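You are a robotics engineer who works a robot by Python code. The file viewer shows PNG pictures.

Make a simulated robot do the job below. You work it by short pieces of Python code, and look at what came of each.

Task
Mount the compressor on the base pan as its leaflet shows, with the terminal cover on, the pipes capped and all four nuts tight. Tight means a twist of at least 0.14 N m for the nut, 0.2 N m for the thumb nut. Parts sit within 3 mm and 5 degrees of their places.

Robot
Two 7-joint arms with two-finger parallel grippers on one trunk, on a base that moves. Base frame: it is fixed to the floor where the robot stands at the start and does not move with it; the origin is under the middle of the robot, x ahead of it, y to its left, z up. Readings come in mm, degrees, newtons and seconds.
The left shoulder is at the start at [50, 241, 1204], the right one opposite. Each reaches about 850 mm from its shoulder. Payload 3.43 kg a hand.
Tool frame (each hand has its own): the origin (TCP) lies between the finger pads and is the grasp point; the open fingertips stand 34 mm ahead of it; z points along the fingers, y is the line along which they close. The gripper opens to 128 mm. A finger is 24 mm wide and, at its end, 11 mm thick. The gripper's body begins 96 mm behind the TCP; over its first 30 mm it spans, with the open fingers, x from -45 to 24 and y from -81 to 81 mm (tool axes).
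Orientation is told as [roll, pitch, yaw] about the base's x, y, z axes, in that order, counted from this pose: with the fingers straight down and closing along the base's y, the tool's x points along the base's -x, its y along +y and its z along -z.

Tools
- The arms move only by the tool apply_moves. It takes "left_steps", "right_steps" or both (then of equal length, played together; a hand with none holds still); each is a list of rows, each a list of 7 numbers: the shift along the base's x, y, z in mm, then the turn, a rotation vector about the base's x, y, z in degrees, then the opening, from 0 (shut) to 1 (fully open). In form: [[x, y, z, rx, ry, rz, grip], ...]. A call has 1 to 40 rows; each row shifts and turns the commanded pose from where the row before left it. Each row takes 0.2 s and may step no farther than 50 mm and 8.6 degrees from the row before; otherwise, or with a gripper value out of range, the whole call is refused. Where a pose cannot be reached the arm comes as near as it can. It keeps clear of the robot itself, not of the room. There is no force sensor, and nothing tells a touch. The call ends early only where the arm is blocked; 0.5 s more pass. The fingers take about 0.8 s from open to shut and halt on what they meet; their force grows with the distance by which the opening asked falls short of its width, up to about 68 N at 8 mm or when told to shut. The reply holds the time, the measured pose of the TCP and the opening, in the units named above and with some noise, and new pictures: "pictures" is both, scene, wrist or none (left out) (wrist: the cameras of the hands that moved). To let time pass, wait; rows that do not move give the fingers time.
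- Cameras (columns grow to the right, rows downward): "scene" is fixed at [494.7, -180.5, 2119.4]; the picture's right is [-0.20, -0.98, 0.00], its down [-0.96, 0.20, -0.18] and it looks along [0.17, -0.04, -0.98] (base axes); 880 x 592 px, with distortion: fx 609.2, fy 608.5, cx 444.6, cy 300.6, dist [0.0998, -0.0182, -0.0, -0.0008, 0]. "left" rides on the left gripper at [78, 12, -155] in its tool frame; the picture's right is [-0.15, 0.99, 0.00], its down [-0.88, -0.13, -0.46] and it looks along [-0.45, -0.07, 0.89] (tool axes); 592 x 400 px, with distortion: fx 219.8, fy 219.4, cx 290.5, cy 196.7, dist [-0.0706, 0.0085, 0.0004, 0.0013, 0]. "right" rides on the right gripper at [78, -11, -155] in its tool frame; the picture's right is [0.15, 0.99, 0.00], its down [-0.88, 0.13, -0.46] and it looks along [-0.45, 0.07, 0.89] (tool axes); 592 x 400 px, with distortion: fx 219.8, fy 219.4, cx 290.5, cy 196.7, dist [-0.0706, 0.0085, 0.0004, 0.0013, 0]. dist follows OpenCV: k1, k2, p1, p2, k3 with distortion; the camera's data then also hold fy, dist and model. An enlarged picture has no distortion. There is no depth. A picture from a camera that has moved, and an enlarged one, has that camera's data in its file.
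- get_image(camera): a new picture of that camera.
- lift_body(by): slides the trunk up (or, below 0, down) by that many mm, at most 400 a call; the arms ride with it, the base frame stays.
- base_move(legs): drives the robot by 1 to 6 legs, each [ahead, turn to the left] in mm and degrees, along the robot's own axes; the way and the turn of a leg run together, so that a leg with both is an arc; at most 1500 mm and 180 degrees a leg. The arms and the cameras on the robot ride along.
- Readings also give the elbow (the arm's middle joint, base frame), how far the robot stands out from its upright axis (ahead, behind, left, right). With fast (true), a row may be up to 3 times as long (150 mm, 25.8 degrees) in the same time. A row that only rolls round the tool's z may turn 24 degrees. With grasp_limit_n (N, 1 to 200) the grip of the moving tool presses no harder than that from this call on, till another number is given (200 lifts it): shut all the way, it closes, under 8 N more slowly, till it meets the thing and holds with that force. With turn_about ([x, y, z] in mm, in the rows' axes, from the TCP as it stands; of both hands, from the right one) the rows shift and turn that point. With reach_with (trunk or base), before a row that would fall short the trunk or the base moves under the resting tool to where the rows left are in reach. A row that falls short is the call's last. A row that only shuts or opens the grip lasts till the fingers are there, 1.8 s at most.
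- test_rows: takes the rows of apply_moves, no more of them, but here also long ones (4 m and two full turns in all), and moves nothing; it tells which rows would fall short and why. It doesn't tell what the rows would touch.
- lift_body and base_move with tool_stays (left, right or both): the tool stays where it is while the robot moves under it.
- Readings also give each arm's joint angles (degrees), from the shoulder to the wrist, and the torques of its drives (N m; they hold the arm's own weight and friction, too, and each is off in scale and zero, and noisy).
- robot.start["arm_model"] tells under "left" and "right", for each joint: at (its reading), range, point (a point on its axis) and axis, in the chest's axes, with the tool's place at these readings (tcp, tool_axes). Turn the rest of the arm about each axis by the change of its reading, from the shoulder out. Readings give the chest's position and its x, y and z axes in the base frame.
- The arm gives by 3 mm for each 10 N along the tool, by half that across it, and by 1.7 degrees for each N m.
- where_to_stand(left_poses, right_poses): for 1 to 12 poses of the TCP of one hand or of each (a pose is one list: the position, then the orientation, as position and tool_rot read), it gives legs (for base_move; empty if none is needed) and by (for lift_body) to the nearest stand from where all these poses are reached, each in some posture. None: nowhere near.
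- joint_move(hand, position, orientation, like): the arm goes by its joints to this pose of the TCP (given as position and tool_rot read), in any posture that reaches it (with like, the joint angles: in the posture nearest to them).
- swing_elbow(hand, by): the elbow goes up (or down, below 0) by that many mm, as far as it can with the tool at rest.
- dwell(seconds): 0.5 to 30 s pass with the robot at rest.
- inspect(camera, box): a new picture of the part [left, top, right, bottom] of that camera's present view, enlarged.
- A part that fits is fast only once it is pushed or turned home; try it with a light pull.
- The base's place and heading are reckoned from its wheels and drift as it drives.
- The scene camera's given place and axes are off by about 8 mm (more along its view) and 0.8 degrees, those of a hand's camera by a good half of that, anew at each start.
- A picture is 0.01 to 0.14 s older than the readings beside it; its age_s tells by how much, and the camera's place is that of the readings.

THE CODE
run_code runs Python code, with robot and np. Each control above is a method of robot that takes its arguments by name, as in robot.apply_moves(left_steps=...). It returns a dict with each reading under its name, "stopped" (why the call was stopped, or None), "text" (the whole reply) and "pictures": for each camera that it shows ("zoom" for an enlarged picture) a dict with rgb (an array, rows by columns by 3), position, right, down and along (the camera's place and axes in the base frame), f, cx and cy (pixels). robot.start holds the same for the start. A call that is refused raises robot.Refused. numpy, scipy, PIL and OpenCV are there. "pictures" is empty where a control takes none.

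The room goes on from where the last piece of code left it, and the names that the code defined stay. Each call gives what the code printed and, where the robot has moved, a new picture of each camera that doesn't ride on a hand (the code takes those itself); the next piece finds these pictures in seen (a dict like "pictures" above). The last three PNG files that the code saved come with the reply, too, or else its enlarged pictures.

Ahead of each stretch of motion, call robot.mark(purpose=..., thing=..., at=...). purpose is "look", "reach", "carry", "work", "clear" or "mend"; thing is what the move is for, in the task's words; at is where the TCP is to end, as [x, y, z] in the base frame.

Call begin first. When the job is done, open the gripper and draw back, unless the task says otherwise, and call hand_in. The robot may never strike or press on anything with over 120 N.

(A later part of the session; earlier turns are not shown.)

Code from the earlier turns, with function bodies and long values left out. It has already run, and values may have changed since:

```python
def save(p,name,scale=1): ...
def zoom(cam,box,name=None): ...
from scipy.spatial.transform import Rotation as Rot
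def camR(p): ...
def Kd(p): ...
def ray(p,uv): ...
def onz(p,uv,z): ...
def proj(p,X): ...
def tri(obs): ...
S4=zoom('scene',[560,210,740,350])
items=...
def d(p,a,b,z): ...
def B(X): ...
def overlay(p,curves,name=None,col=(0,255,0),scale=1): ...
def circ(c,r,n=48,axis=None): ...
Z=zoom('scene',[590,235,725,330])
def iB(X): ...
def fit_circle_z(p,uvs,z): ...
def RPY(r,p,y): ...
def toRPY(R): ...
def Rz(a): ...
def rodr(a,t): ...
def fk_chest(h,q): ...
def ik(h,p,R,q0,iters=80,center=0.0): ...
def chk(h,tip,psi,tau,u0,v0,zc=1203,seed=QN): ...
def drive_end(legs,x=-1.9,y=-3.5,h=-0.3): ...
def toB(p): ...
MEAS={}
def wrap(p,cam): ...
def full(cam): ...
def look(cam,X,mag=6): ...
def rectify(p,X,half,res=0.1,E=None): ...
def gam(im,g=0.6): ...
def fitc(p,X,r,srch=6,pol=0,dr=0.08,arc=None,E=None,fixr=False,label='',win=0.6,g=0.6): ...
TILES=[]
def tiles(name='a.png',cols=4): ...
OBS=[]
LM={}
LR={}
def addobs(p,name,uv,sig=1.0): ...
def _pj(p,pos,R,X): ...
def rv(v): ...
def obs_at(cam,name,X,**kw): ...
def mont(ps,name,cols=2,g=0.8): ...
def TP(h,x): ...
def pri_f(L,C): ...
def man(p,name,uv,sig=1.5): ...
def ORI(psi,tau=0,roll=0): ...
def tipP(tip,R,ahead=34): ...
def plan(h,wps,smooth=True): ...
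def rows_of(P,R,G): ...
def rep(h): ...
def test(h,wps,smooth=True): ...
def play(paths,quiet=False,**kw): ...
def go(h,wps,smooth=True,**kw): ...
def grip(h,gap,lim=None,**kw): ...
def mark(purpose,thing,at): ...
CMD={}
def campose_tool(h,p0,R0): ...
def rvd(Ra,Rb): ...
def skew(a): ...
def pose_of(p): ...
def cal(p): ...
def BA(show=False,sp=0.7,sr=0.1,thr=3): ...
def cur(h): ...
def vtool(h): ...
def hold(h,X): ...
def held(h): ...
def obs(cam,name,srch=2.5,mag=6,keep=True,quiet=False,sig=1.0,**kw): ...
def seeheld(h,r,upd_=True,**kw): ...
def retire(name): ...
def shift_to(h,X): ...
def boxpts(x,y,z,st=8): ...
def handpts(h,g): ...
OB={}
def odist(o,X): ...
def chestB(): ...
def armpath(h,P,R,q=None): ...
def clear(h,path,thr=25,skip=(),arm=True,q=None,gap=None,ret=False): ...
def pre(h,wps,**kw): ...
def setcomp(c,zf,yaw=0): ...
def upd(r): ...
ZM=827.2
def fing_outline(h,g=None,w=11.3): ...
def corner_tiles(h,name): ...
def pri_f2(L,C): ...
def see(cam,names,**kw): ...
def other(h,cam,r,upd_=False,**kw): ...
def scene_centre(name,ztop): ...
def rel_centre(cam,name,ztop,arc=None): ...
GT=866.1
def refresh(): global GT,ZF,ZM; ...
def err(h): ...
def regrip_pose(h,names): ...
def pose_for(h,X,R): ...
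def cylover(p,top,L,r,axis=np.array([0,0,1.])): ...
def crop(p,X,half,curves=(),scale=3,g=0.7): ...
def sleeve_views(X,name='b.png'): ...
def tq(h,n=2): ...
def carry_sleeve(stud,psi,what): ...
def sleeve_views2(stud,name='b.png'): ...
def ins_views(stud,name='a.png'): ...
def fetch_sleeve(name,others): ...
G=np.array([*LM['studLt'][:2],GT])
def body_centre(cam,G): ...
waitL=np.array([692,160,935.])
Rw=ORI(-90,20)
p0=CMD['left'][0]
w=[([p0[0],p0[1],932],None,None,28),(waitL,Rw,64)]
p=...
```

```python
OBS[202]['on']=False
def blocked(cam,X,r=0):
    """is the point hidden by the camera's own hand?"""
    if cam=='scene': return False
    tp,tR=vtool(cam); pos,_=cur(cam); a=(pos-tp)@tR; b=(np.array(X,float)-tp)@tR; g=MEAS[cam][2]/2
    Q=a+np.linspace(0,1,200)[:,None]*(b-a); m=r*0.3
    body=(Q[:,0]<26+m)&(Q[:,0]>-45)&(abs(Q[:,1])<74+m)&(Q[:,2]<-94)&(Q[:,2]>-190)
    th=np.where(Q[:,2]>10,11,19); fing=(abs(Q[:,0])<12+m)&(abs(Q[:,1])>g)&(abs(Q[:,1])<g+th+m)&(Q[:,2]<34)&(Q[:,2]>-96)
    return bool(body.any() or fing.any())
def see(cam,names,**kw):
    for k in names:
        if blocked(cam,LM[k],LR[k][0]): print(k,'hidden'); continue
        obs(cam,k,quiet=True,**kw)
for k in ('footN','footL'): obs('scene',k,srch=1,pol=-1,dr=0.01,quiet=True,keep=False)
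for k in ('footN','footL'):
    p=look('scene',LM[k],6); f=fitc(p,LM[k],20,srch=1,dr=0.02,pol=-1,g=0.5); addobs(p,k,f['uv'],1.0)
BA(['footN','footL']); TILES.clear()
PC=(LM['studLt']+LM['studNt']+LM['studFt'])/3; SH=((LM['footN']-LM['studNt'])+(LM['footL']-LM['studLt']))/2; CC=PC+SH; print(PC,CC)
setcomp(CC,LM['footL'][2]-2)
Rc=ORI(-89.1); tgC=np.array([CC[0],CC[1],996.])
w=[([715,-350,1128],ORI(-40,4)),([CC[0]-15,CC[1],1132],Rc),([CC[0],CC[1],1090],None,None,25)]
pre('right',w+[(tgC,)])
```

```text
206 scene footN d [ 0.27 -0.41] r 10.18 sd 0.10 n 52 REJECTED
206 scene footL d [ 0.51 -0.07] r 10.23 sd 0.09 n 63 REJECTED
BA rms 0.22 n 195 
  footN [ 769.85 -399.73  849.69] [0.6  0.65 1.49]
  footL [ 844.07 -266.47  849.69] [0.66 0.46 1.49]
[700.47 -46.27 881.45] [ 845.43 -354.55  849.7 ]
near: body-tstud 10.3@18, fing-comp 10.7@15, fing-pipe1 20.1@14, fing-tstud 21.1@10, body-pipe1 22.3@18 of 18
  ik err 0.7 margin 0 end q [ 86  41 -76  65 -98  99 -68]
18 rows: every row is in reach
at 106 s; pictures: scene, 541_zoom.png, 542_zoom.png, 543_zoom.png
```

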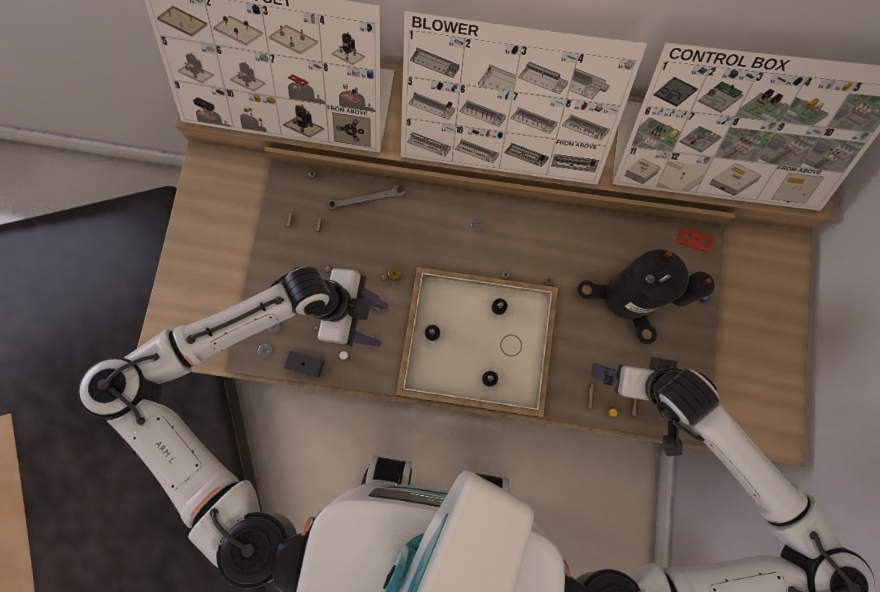

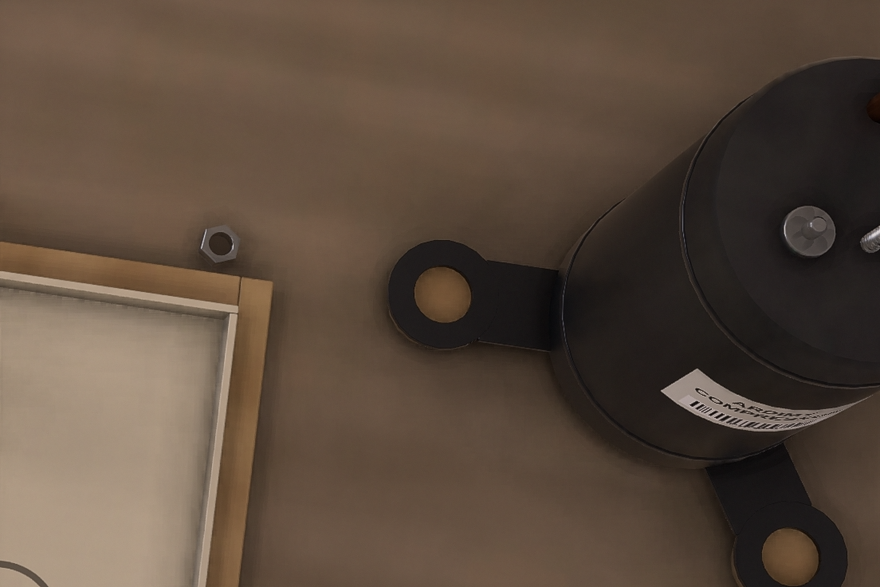

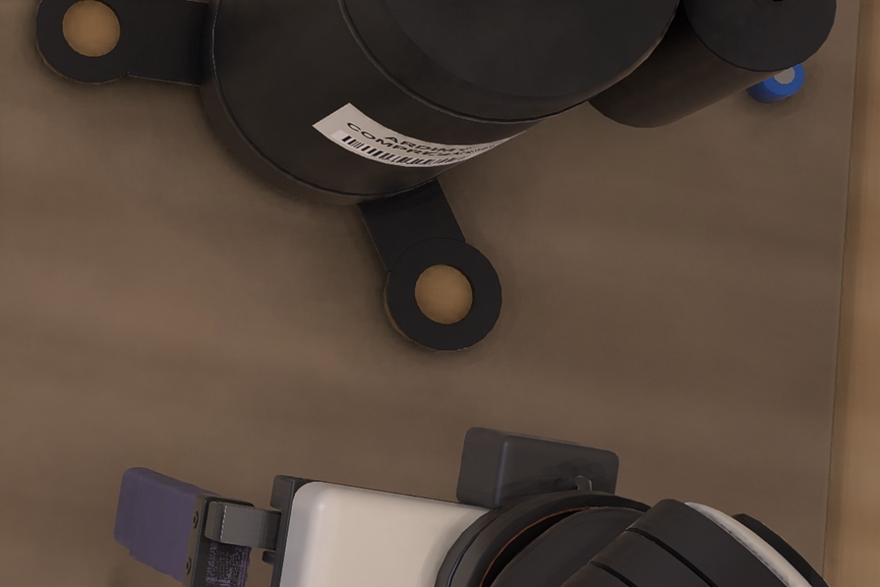

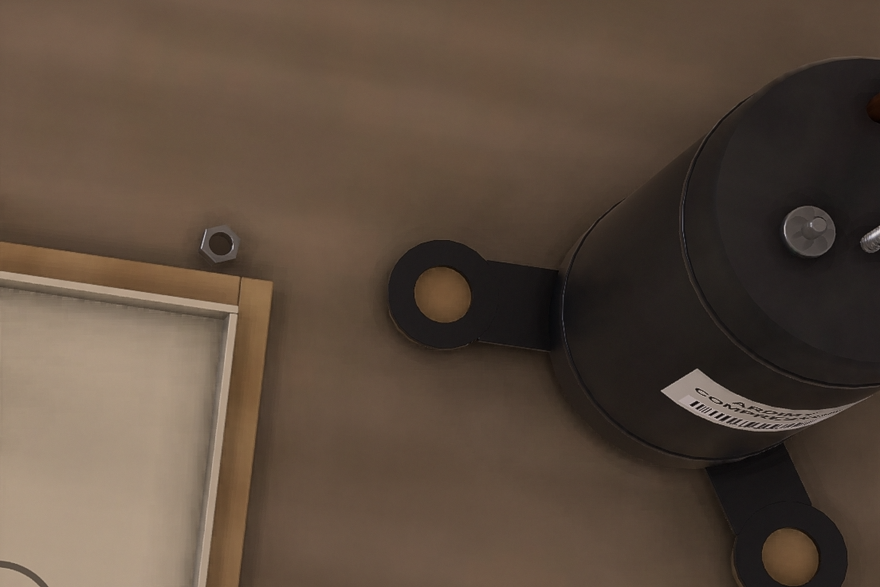

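```python
refresh(); Zw=wrap(Z,'scene')
def zfit(uv,xy):
    zs=np.arange(980,1110,0.25); d_=[np.linalg.norm(onz(Zw,uv,z)[:2]-xy) for z in zs]; i=int(np.argmin(d_)); return zs[i],round(d_[i],2)
for z in (1008,1014): c_,r_,e_=fit_circle_z(Zw,[(265,250),(300,360),(350,410),(440,436),(285,180)],z); print('band',c_-CC,r_)
ex,ey=Rz(0.87)[:,0],Rz(0.87)[:,1]
print('stud base',zfit((463,284),(CC-10*ex)[:2]),'stud top',zfit((511,254),(CC-10*ex)[:2]),'pipe',zfit((474,144),(CC+32*ex)[:2]),zfit((513,117),(CC+32*ex)[:2]),'acc',zfit((706,305),(CC-80*ey)[:2]),zfit((748,283),(CC-80*ey)[:2]))
mark('reach','compressor',tgC); go('right',w)
see('right',['footL','cap1','cap2']); BA(); TILES.clear()
mont([look('right',[CC[0],CC[1],1040],2.5),look('right',LM['footL'],4)],'a.png',g=0.5)
```

```text
band [  0.83  -1.33 158.3 ] 51.780726266406965
band [ -0.9   0.6 164.3] 51.50047074918468
stud base (np.float64(1035.75), np.float64(0.9)) stud top (np.float64(1074.25), np.float64(0.91)) pipe (np.float64(1036.75), np.float64(0.08)) (np.float64(1067.75), np.float64(0.35)) acc (np.float64(1014.75), np.float64(0.43)) (np.float64(1044.25), np.float64(0.37))
right tcp [ 844.46 -353.63 1089.9 ] tip [ 844.52 -353.51 1055.9 ] rpy [  0.1   0.2 -89.1] gap 128.0 | meas-cmd [-0.97  0.92 -0.1 ] [ 0.2 -0.1 -0. ] q [104  39 -92  60 -84 101 -69] chest z 1204.2
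BA rms 0.22 n 198
at 109 s; pictures: scene, a.png
```

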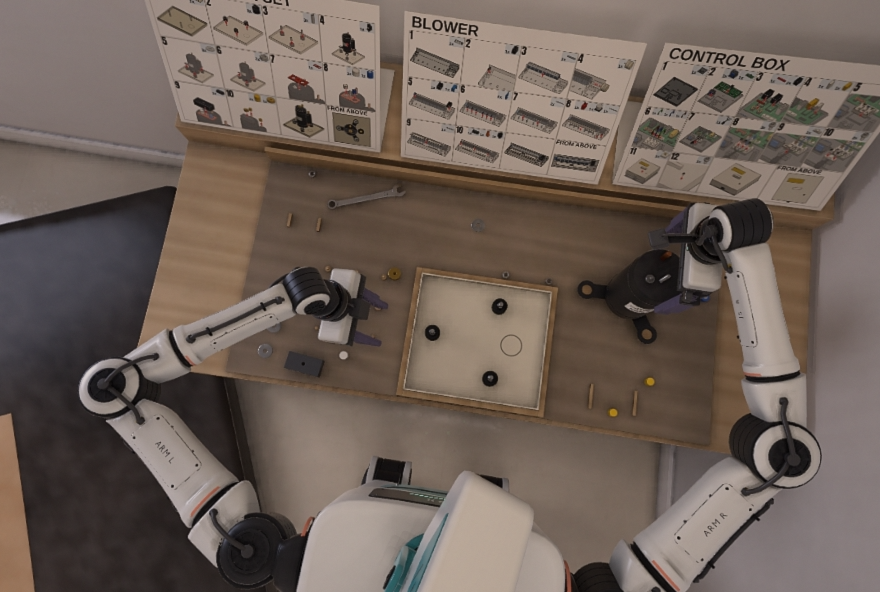

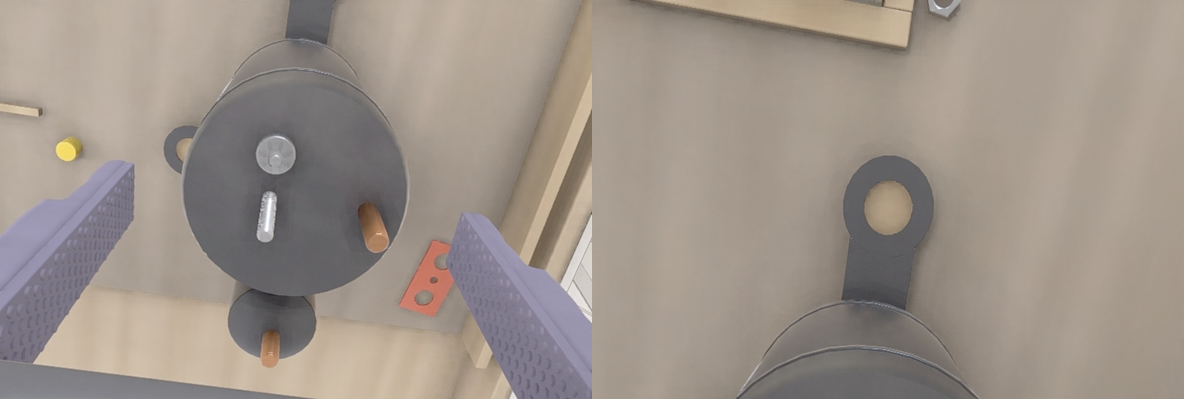

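```python
def CP(x,y,z): return np.array([CC[0],CC[1],0])+x*ex+y*ey+[0,0,z]
new={'c_disc':(CP(-10.5,20,1039),8.5,{'dr':0.06,'pol':1}),'c_pin':(CP(-10.5,20,1046),2.5,{'dr':0.15,'flat':1,'win':0.3}),'c_stud':(CP(-10.5,0,1075),2.4,{'dr':0.2,'flat':1.5,'win':0.3,'g':1.2}),'c_pipe1':(CP(32,0,1067.5),3.8,{'dr':0.15,'flat':1.5,'win':0.3}),'c_pipe2':(CP(0,-80,1044),3.8,{'dr':0.15,'flat':1.5,'win':0.3}),'c_acc':(CP(0,-80,1014.5),23.6,{'dr':0.03,'g':0.5})}
for k,(X,r_,kw) in new.items():
    LM[k]=X; LR[k]=(r_,kw); obs('right',k,srch=1.9)
    f=fitc(Zw,X,r_,srch=1.5,label='s '+k,**kw); print('  scene',f['C']-X,f['r'],f['sd']); addobs(Zw,k,f['uv'],1.0)
tiles('a.png',6)
mont([look('right',LM['c_disc']+[10,-15,10],6)],'b.png',g=0.6)
```

```text
211 right c_disc d [-0.85 -1.55] r 8.08 sd 0.02 n 90 
  scene [ 0.18 -0.77  0.  ] 7.9921033979095695 0.030178485084250042
213 right c_pin d [-0.87 -1.83] r 2.37 sd 0.08 n 87 
  scene [ 0.56 -1.19  0.  ] 2.173687578071861 0.024934160274246723
215 right c_stud d [-1.28 -2.  ] r 2.24 sd 0.07 n 50 
  scene [ 0.21 -0.87  0.  ] 2.1013699651909006 0.059895004229320675
217 right c_pipe1 d [-0.16 -1.5 ] r 4.24 sd 0.06 n 58 
  scene [ 0.28 -0.77  0.  ] 3.940393528800276 0.062229430569573765
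219 right c_pipe2 d [ 0.99 -1.6 ] r 3.15 sd 0.11 n 31 REJECTED
  scene [ 0.64 -1.17  0.  ] 4.253214022069929 0.05018778696821755
220 right c_acc d [-0.54 -1.02] r 23.96 sd 0.06 n 69 
  scene [-0.08 -0.01  0.  ] 23.940818625370245 0.04006080465486221
at 109 s; pictures: a.png, b.png
```

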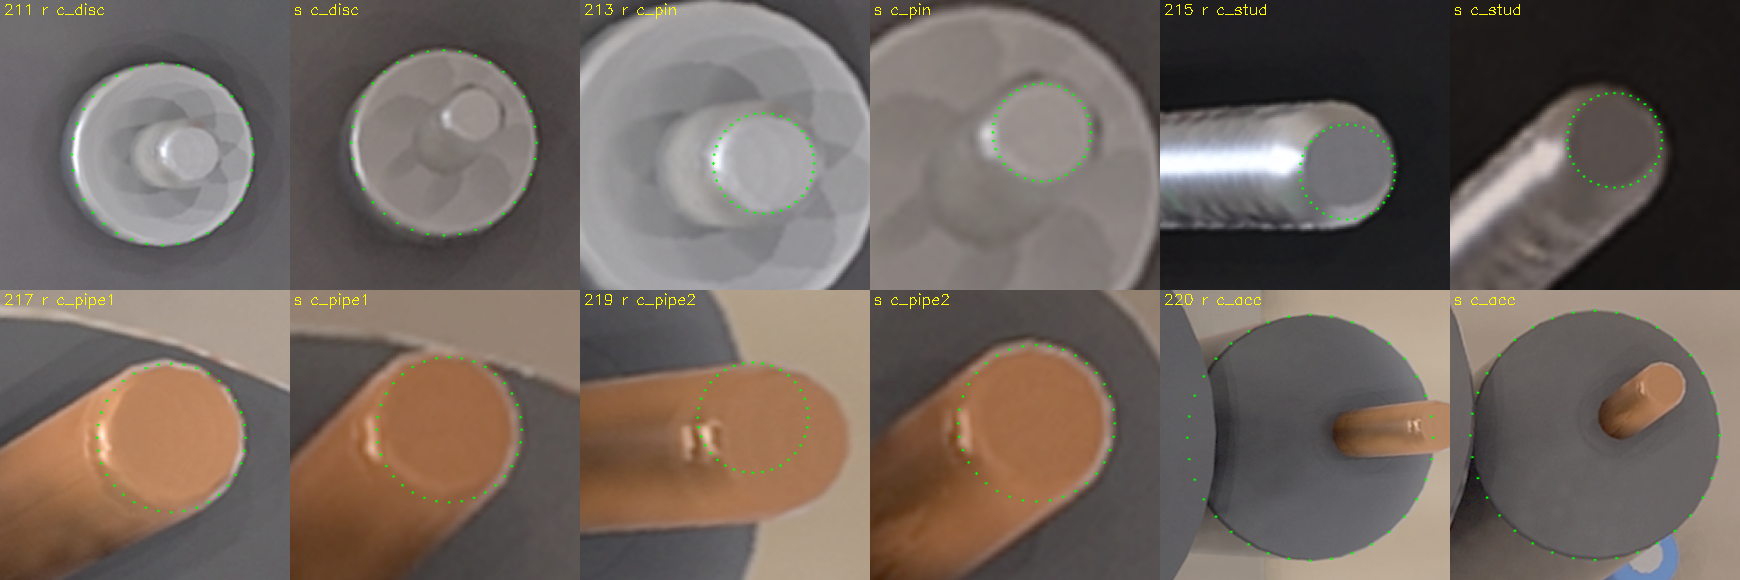

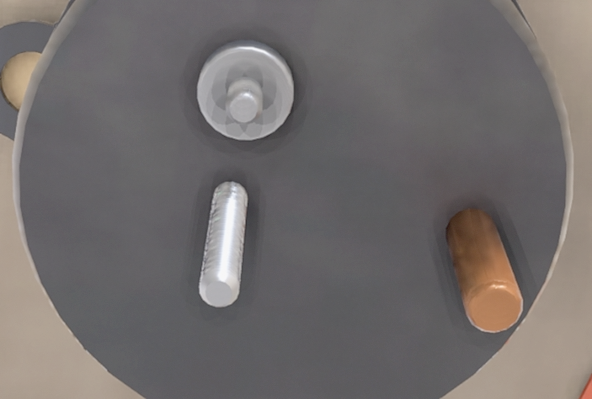

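```python
LR['c_disc']=(8.05,{'dr':0.02,'pol':1}); LR['c_stud']=(2.15,{'dr':0.08,'flat':1.5,'win':0.2,'g':1.2}); LR['c_pipe1']=LR['c_pipe2']=(3.9,{'dr':0.08,'flat':1.5,'win':0.3}); LR['c_acc']=(23.95,{'dr':0.01,'g':0.5})
obs_at('right','c_pipe2',LM['c_pipe2']+[0,-4,0],srch=1.2); BA(); e=err('right'); print(e)
go('right',[(tgC-e*0.7,None,None,25)])
see('right',['footL','c_disc','c_pin','c_pipe1','c_stud','cap1','cap2']); BA(['c_disc','c_pin','c_stud','c_pipe1','c_pipe2','c_acc','footL','right']); tp,tR=vtool('right'); print('axis in tool',(np.array([CC[0],CC[1],996])-tp)@tR)
tiles('a.png',4)
grip('right',0,lim=200); print(tq('right'))
for k in ['footL','c_disc','cap1','cap2']:
    if not blocked('right',LM[k]): obs('right',k,keep=False)
tiles('b.png')
```

```text
222 right c_pipe2 d [-0.31  1.23] r 4.17 sd 0.07 n 68 
BA rms 0.22 n 210 
[ 0.06  0.09 -0.92]
right tcp [ 842.48 -354.04  994.4 ] tip [ 842.54 -353.98  960.4 ] rpy [  0.1   0.1 -89.1] gap 128.0 | meas-cmd [-2.91  0.58 -2.24] [ 0.1 -0.1 -0. ] q [ 95  42 -93  66 -87  91 -67] chest z 1204.2
c_pipe1 hidden
c_stud hidden
BA rms 0.23 n 215 
  c_disc [ 833.58 -335.11 1042.92] [0.38 0.58 1.44]
  c_pin [ 833.55 -335.18 1050.37] [0.38 0.58 1.37]
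  c_stud [ 833.45 -354.61 1079.49] [0.42 0.79 1.67]
  c_pipe1 [ 876.68 -354.75 1069.42] [0.95 1.41 3.32]
  c_pipe2 [ 845.99 -435.14 1046.9 ] [0.45 0.81 1.28]
  c_acc [ 845.82 -434.64 1015.97] [0.45 0.83 1.46]
  footL [ 843.63 -267.09  849.76] [0.39 0.32 1.15]
  right [-0.19  0.39 -8.15 -0.16 -0.28 -0.51] [0.28 0.35 0.43 0.07 0.06 0.05]
axis in tool [ 0.41  2.47 -1.47]
right tcp [ 843.69 -353.27  994.9 ] tip [ 843.81 -353.15  960.9 ] rpy [  0.2   0.2 -89.1] gap 99.8 | meas-cmd [-1.7   1.34 -1.74] [ 0.2 -0.2 -0. ] q [ 95  42 -93  66 -87  91 -67] chest z 1204.2
[array([15.29,  0.18,  7.06, -0.1 ,  0.  , -0.07,  0.02]), array([14.8 ,  0.17,  6.54, -0.17,  0.21,  0.43, -0.05])]
228 right footL d [-0.27 -0.98] r 10.48 sd 0.04 n 73 
228 right c_disc d [-0.36 -0.74] r 7.89 sd 0.02 n 90 
228 right cap1 d [ 0.8  -1.02] r 7.68 sd 0.04 n 90 
228 right cap2 d [ 0.54 -0.95] r 7.66 sd 0.04 n 89
at 112 s; pictures: scene, a.png, b.png
```

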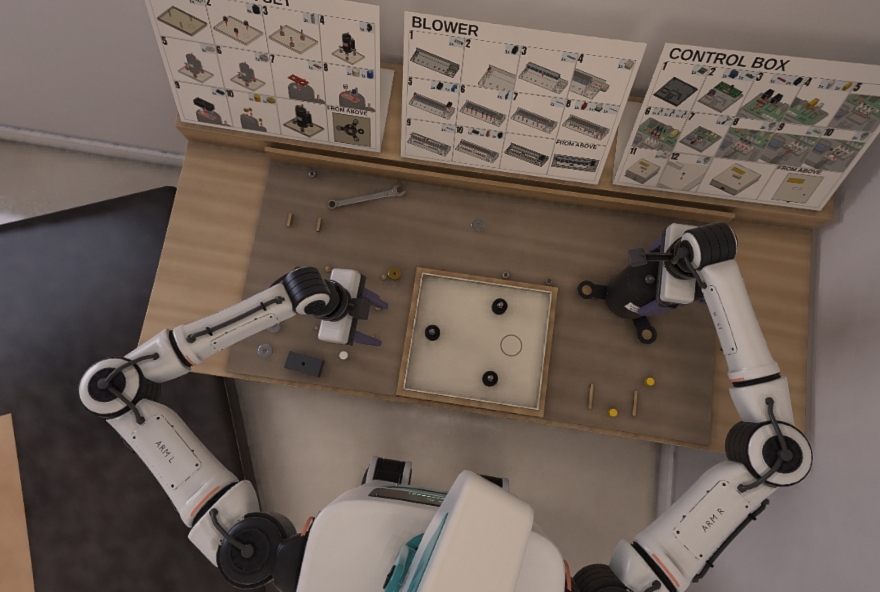

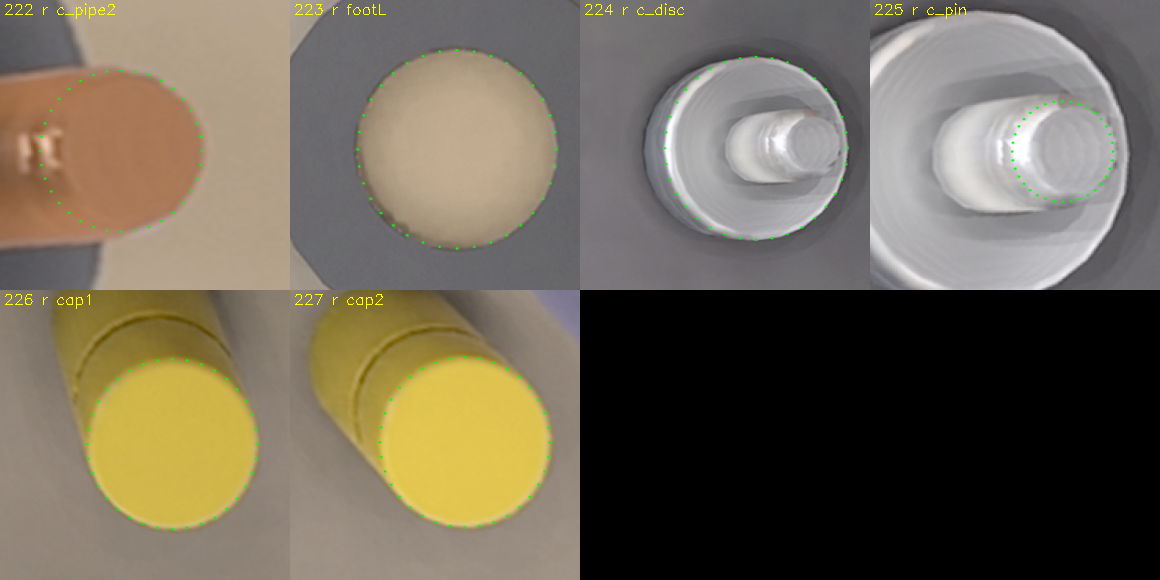

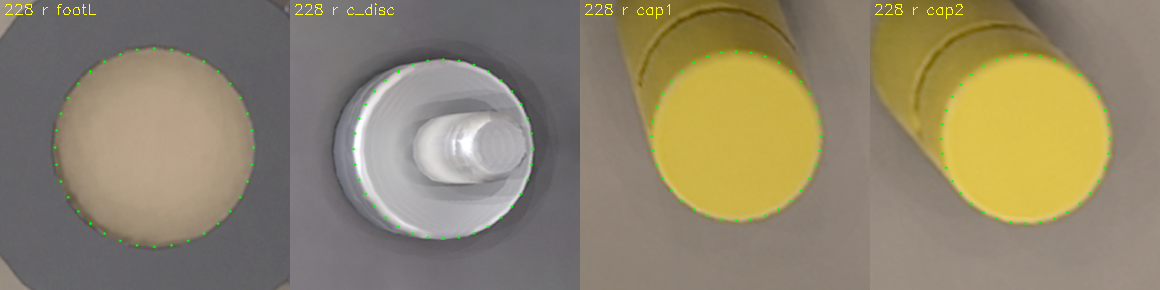

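```python
see('right',['cap1','cap2']); BA(); HC={}
pos,R=cur('right')
for k in ('footL','c_disc','c_pin'):
    f=obs('right',k,keep=False,quiet=True); HC[k]=(f['C']-pos)@R
    if k=='footL': dfl=f['C']-LM[k]
HC['footN']=(LM['footN']+dfl-pos)@R; HC['footF']=(LM['footL']+dfl+LM['studFt']-LM['studLt']-pos)@R; TILES.clear()
def hc(k): pos,R=cur('right'); return pos+R@HC[k]
def comp_check(ks=('footL','c_disc','c_pin')):
    out={}
    for k in ks:
        X=hc(k); p=look('right',X,6); f=fitc(p,X,LR[k][0],srch=3,label=k,**LR[k][1]); print(k,'at',f['C'],'moved in hand',f['C']-X,'r %.2f sd %.2f'%(f['r'],f['sd'])); out[k]=f
    return out
for k in ('comp','acc','tstud','pipe1','pipe2'): del OB[k]
p0=CMD['right'][0]; endC=p0+(PC-CC)*[1,1,0]+[0,0,11]
mark('carry','compressor onto the grommets',endC)
go('right',[(p0+[0,0,12],None,None,6),(p0+[-4,6,72],None,None,16)]); print(tq('right'))
see('right',['cap1','cap2','circle','studNt']); BA(); TILES.clear(); comp_check(); tiles('a.png')
mont([look('scene',hc('footN')+[40,40,40],4)],'b.png',g=0.6)
```

```text
BA rms 0.23 n 217 
right tcp [ 842.06 -349.4  1058.4 ] tip [ 841.46 -349.05 1024.41] rpy [ -1.    0.6 -89.3] gap 99.7 | meas-cmd [  0.67  -0.78 -10.24] [ 0.59  1.01 -0.19] q [101  40 -91  64 -85  99 -67] chest z 1205.0
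[array([14.8 ,  0.17,  6.54, -0.17,  0.21,  0.43, -0.05]), array([39.31, -3.44, 21.6 , -1.97, -0.3 ,  0.19,  0.02])]
circle out of view
studNt out of view
BA rms 0.23 n 219 
footL at [ 838.5  -261.45  914.05] moved in hand [0.53 0.03 0.  ] r 10.57 sd 0.03
c_disc at [ 831.56 -330.95 1106.95] moved in hand [-0.18  0.1   0.  ] r 7.87 sd 0.04
c_pin at [ 831.51 -331.95 1114.39] moved in hand [-0.24  0.12  0.  ] r 2.51 sd 0.05
at 114 s; pictures: scene, a.png, b.png
```

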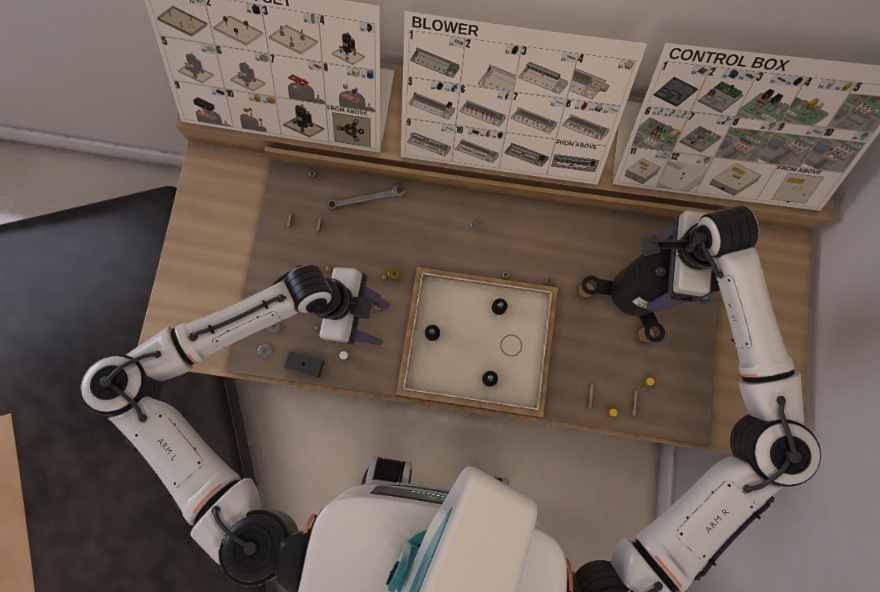

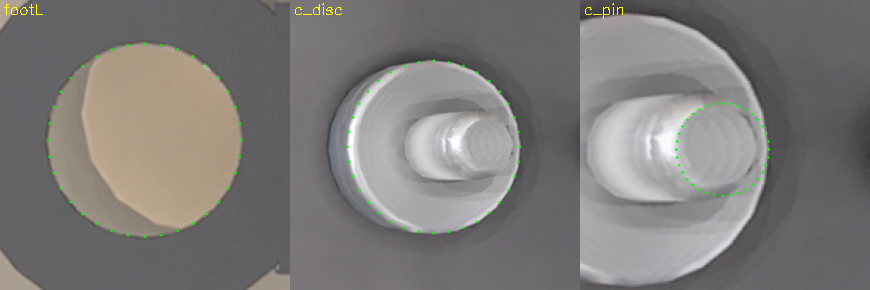

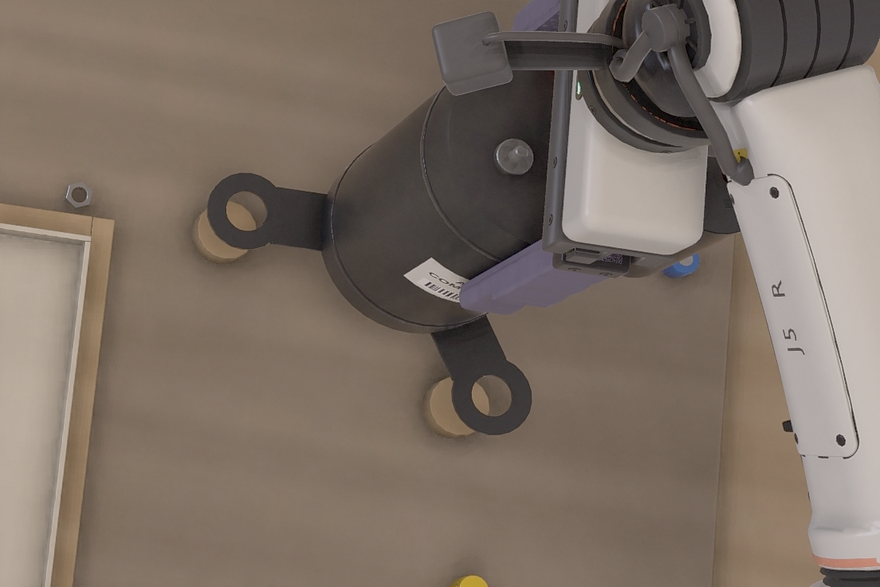

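```python
def upd_HC(fs):
    pos,R=cur('right'); d_=(fs['footL']['C']-pos)@R-HC['footL']
    for k in ('footL','footN','footF'): HC[k]=HC[k]+d_
    for k in ('c_disc','c_pin'):
        if k in fs: HC[k]=(fs[k]['C']-pos)@R
upd_HC(comp_check()); TILES.clear()
p0,R0_,_=CMD['right']; R1=rv(np.array([-0.4,-0.7,0.1]))@R0_
a=np.array([PC[0]+0.5,PC[1]-0.5,p0[2]-8])
w=[([(p0[0]+a[0])/2-10,(p0[1]+a[1])/2,p0[2]+2],R1,None,26),([a[0]+4,a[1]-20,p0[2]-2],None,None,26),(a,None,None,10)]
pre('right',w); go('right',w); print(tq('right'))
see('right',['white','thumb','wash1','wash2','cap1','cap2']); obs('right','studLt',srch=3); BA(); fs=comp_check()
see('left',['studLt','white','thumb']); BA(); tiles('a.png',6)
for k in 'LNF': print(k,hc('foot'+k)-LM['g'+k])
mont([look('scene',PC,4),look('left',LM['studLt']+[0,0,10],5)],'b.png',g=0.6)
```

```text
footL at [ 838.5  -261.45  914.05] moved in hand [0.54 0.03 0.  ] r 10.57 sd 0.03
c_disc at [ 831.56 -330.95 1106.95] moved in hand [-0.18  0.11  0.  ] r 7.87 sd 0.04
c_pin at [ 831.53 -331.96 1114.39] moved in hand [-0.22  0.12  0.  ] r 2.51 sd 0.05
near:  of 17
  ik err 0.0 margin 15 end q [103  16 -88  93 -79  95 -13]
17 rows: every row is in reach
right tcp [ 701.24  -48.68 1054.7 ] tip [ 701.18  -48.86 1020.7 ] rpy [ -0.1  -0.3 -88.9] gap 99.7 | meas-cmd [ 0.27 -1.91 -5.94] [0.1 0.8 0.1] q [102  16 -89  93 -79  94 -14] chest z 1204.4
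[array([39.31, -3.44, 21.6 , -1.97, -0.3 ,  0.19,  0.02]), array([30.57,  3.02, 24.61, -5.1 , -0.03,  0.29, -0.06])]
white out of view
wash1 out of view
wash2 out of view
cap1 hidden
cap2 hidden
233 right studLt d [ 1.51 -0.5 ] r 2.95 sd 0.02 n 82 
BA rms 0.23 n 221 
footL at [699.61  38.48 907.78] moved in hand [-0.15 -0.05  0.  ] r 10.34 sd 0.04
c_disc at [ 691.06  -27.99 1101.67] moved in hand [ 0.   -0.02  0.  ] r 7.91 sd 0.02
c_pin at [ 691.45  -28.88 1109.12] moved in hand [ 0.51 -0.02  0.  ] r 2.59 sd 0.09
BA rms 0.23 n 224 
L [ 0.49 -3.09 42.34]
N [ 1.84 -3.34 44.08]
F [ 0.92 -3.22 42.67]
at 118 s; pictures: scene, a.png, b.png
```

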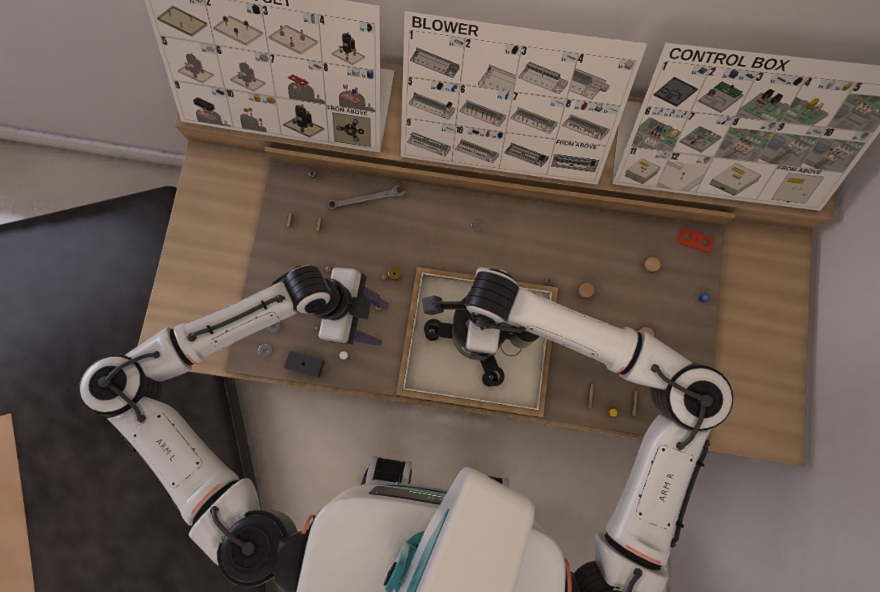

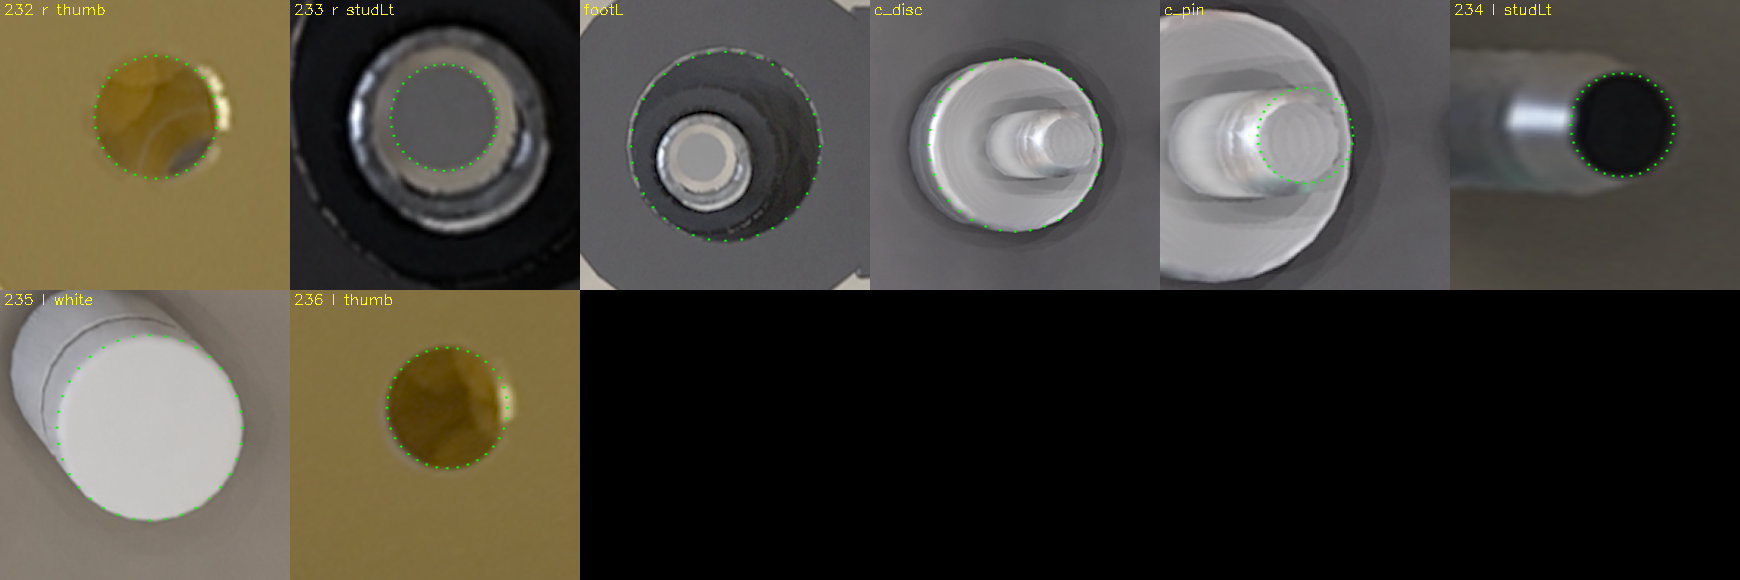

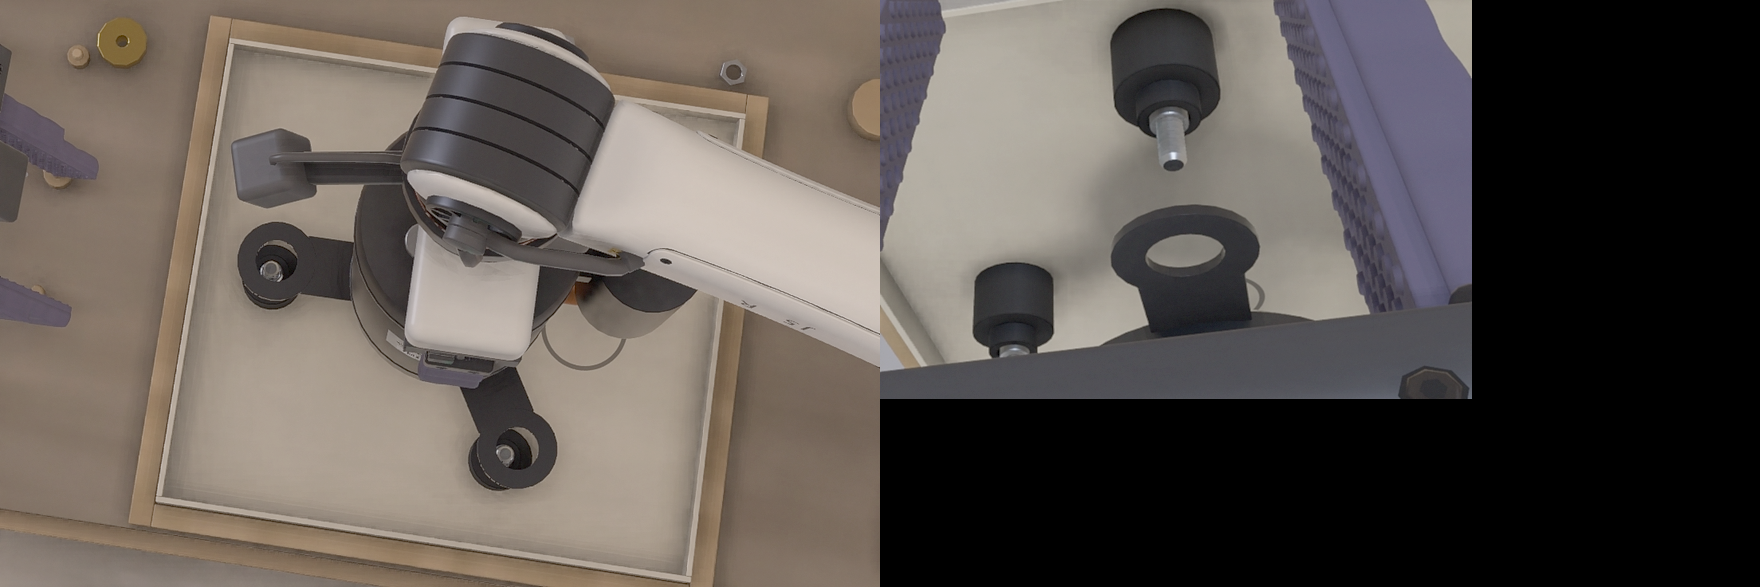

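```python
refresh()
GO={'L':[0.19,-0.25],'N':[-0.45,-0.17],'F':[0.36,0.09]}
def gpos(k): return np.array([*(LM['stud%st'%k][:2]+GO[k]),GT])
def level_cmd(zfoot):
    A=np.array([hc('foot'+k) for k in 'LNF']); Bq=np.array([gpos(k) for k in 'LNF']); Bq[:,2]=zfoot
    Rr,_=Rot.align_vectors(Bq-Bq.mean(0),A-A.mean(0)); Rm=Rr.as_matrix(); p0,R0_,_=CMD['right']; tp,tR=vtool('right')
    new=Bq.mean(0)+Rm@(tp-A.mean(0)); print('turn',np.degrees(Rr.as_rotvec()),'shift of feet',Bq.mean(0)-A.mean(0)); return p0+(new-tp),Rm@R0_
p1,R1=level_cmd(GT+7)
go('right',[(p1+[0,0,22],R1,None,6),(p1,None,None,8)]); print(tq('right',1))
def feet_report():
    see('right',['thumb']); obs('right','studLt',srch=2,quiet=True); BA(); upd_HC(comp_check(('footL',)))
    for k in 'LNF': print(k,hc('foot'+k)-gpos(k))
    for k in 'LN':
        X=hc('foot'+k); p=look('scene',X,8); f=fitc(p,X,20,srch=1.9,dr=0.01,pol=-1,g=0.5,label='s foot'+k); s=fitc(p,LM['stud%st'%k],2.95,srch=0.8,dr=0.03,g=1,flat=1.5,win=0.22,label='s stud')
        print('scene',k,'foot-grommet',(f['C']-s['C'])[:2]-GO[k],'r %.2f sd %.2f'%(f['r'],f['sd']),'stud r %.2f'%s['r'],(s['C']-LM['stud%st'%k])[:2])
    tiles('a.png',4)
feet_report()
```

```text
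turn [ 0.46 -0.52 -0.28] shift of feet [ -1.13   2.96 -36.14]
right tcp [ 695.63  -44.13 1023.  ] tip [696.05 -44.18 989.  ] rpy [  0.7  -0.1 -89.5] gap 99.7 | meas-cmd [-2.88  0.85 -1.51] [-0.15  0.52 -0.22] q [ 99  17 -91  96 -82  91 -11] chest z 1206.8
[array([30.49,  2.88, 25.28, -4.37, -0.23,  0.32, -0.07])]
BA rms 0.23 n 226 
footL at [697.13  43.01 878.38] moved in hand [-0.16 -0.05  0.  ] r 10.37 sd 0.05
L [-2.11  1.63 13.06]
N [-2.07  2.2  12.51]
F [-3.03  0.82 13.73]
scene L foot-grommet [-1.91  1.68] r 19.90 sd 0.05 stud r 2.97 [ 0.01 -0.23]
scene N foot-grommet [-1.77  1.82] r 19.87 sd 0.04 stud r 2.98 [-0.02 -0.13]
at 121 s; pictures: scene, a.png
```

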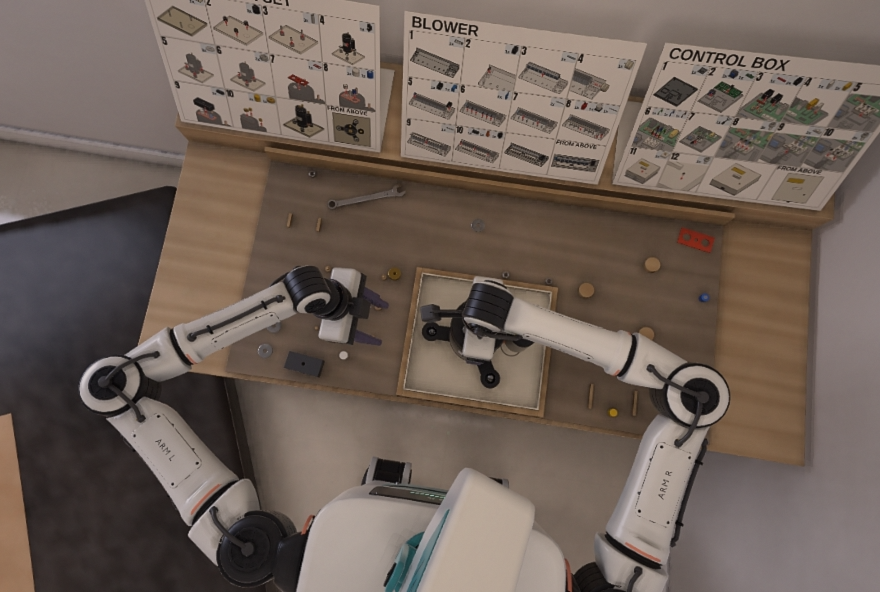

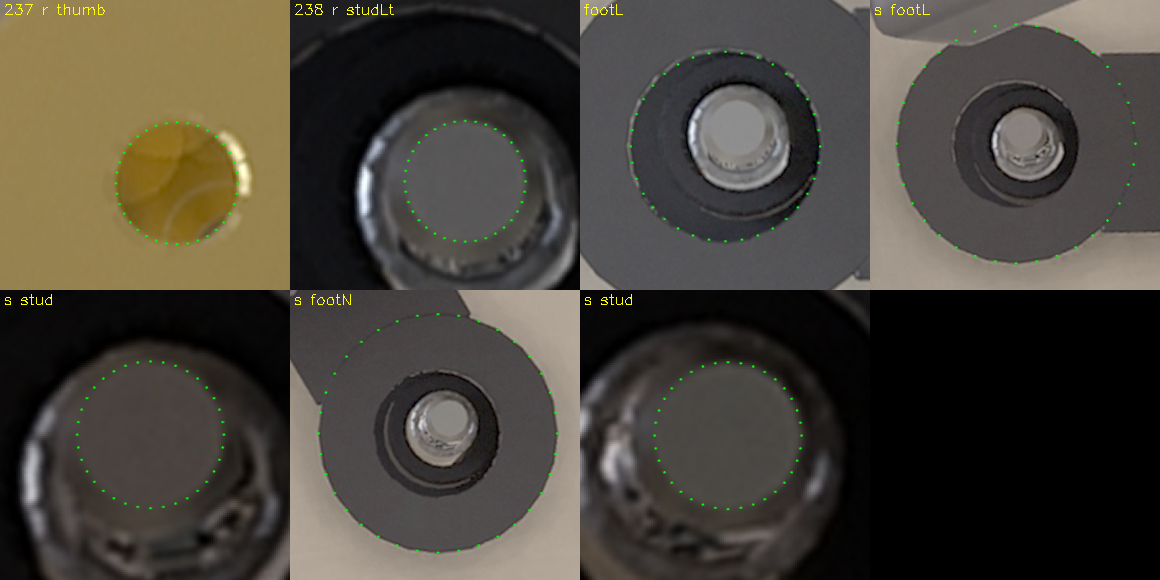

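```python
go('right',[(CMD['right'][0]+[2.2,-1.35,-8.5],None,None,3)]); print(tq('right',1)); feet_report()
```

```text
right tcp [ 698.93  -44.41 1015.  ] tip [699.35 -44.47 981.  ] rpy [  0.7  -0.1 -89.5] gap 99.7 | meas-cmd [-1.78  1.92 -1.01] [-0.15  0.52 -0.22] q [ 98  17 -91  96 -83  90 -11] chest z 1207.1
[array([30.92,  2.1 , 25.35, -3.31, -0.19,  0.25, -0.02])]
BA rms 0.23 n 228 
footL at [699.51  41.86 870.18] moved in hand [-0.05 -0.04  0.  ] r 10.42 sd 0.07
L [0.28 0.53 4.86]
N [0.4  1.03 4.67]
F [-0.55 -0.25  5.67]
scene L foot-grommet [-0.09  0.59] r 19.88 sd 0.05 stud r 3.17 [ 0.64 -0.1 ]
scene N foot-grommet [0.63 0.84] r 19.87 sd 0.05 stud r 2.94 [-0.04 -0.09]
at 123 s; pictures: scene, a.png
```

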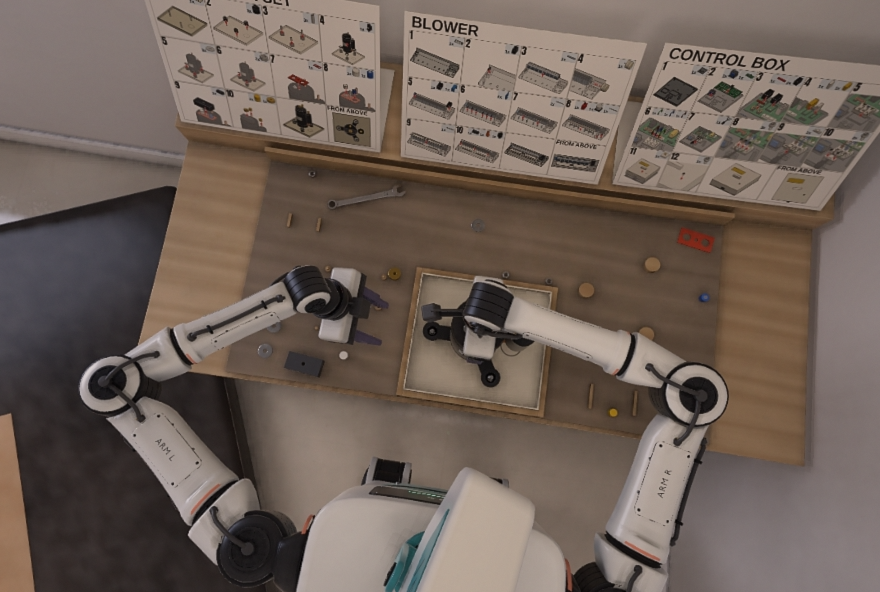

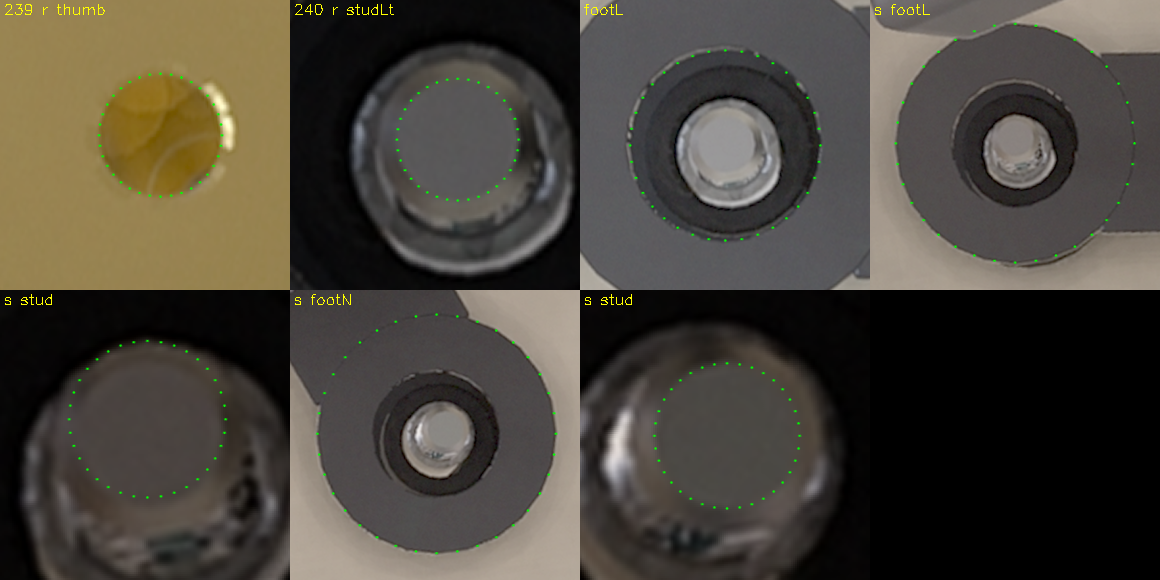

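```python
go('right',[(CMD['right'][0]+[-0.2,-0.4,-8],None,None,3)]); print(tq('right',1)); feet_report()
mont([look('left',LM['studLt']+[-15,-20,-10],6)],'b.png',g=0.5)
```

```text
right tcp [ 700.73  -44.39 1012.6 ] tip [700.74 -44.75 978.6 ] rpy [ -0.   -0.6 -89.4] gap 99.7 | meas-cmd [0.22 2.34 4.59] [-0.66  1.21 -0.12] q [ 98  16 -91  95 -83  91 -12] chest z 1202.8
[array([26.63,  2.62, 20.32, -1.31,  0.02,  0.36,  0.04])]
BA rms 0.23 n 230 
footL at [698.83  41.07 866.37] moved in hand [0.01 0.03 0.  ] r 10.37 sd 0.04
L [-0.39 -0.2   1.04]
N [-0.22  0.26  2.62]
F [-1.18 -0.98  2.  ]
scene L foot-grommet [-0.02 -0.06] r 19.89 sd 0.05 stud r 3.92 [-0.15 -0.18]
scene N foot-grommet [-0.14  0.16] r 19.87 sd 0.03 stud r 2.95 [-0.05 -0.08]
at 125 s; pictures: scene, a.png, b.png
```

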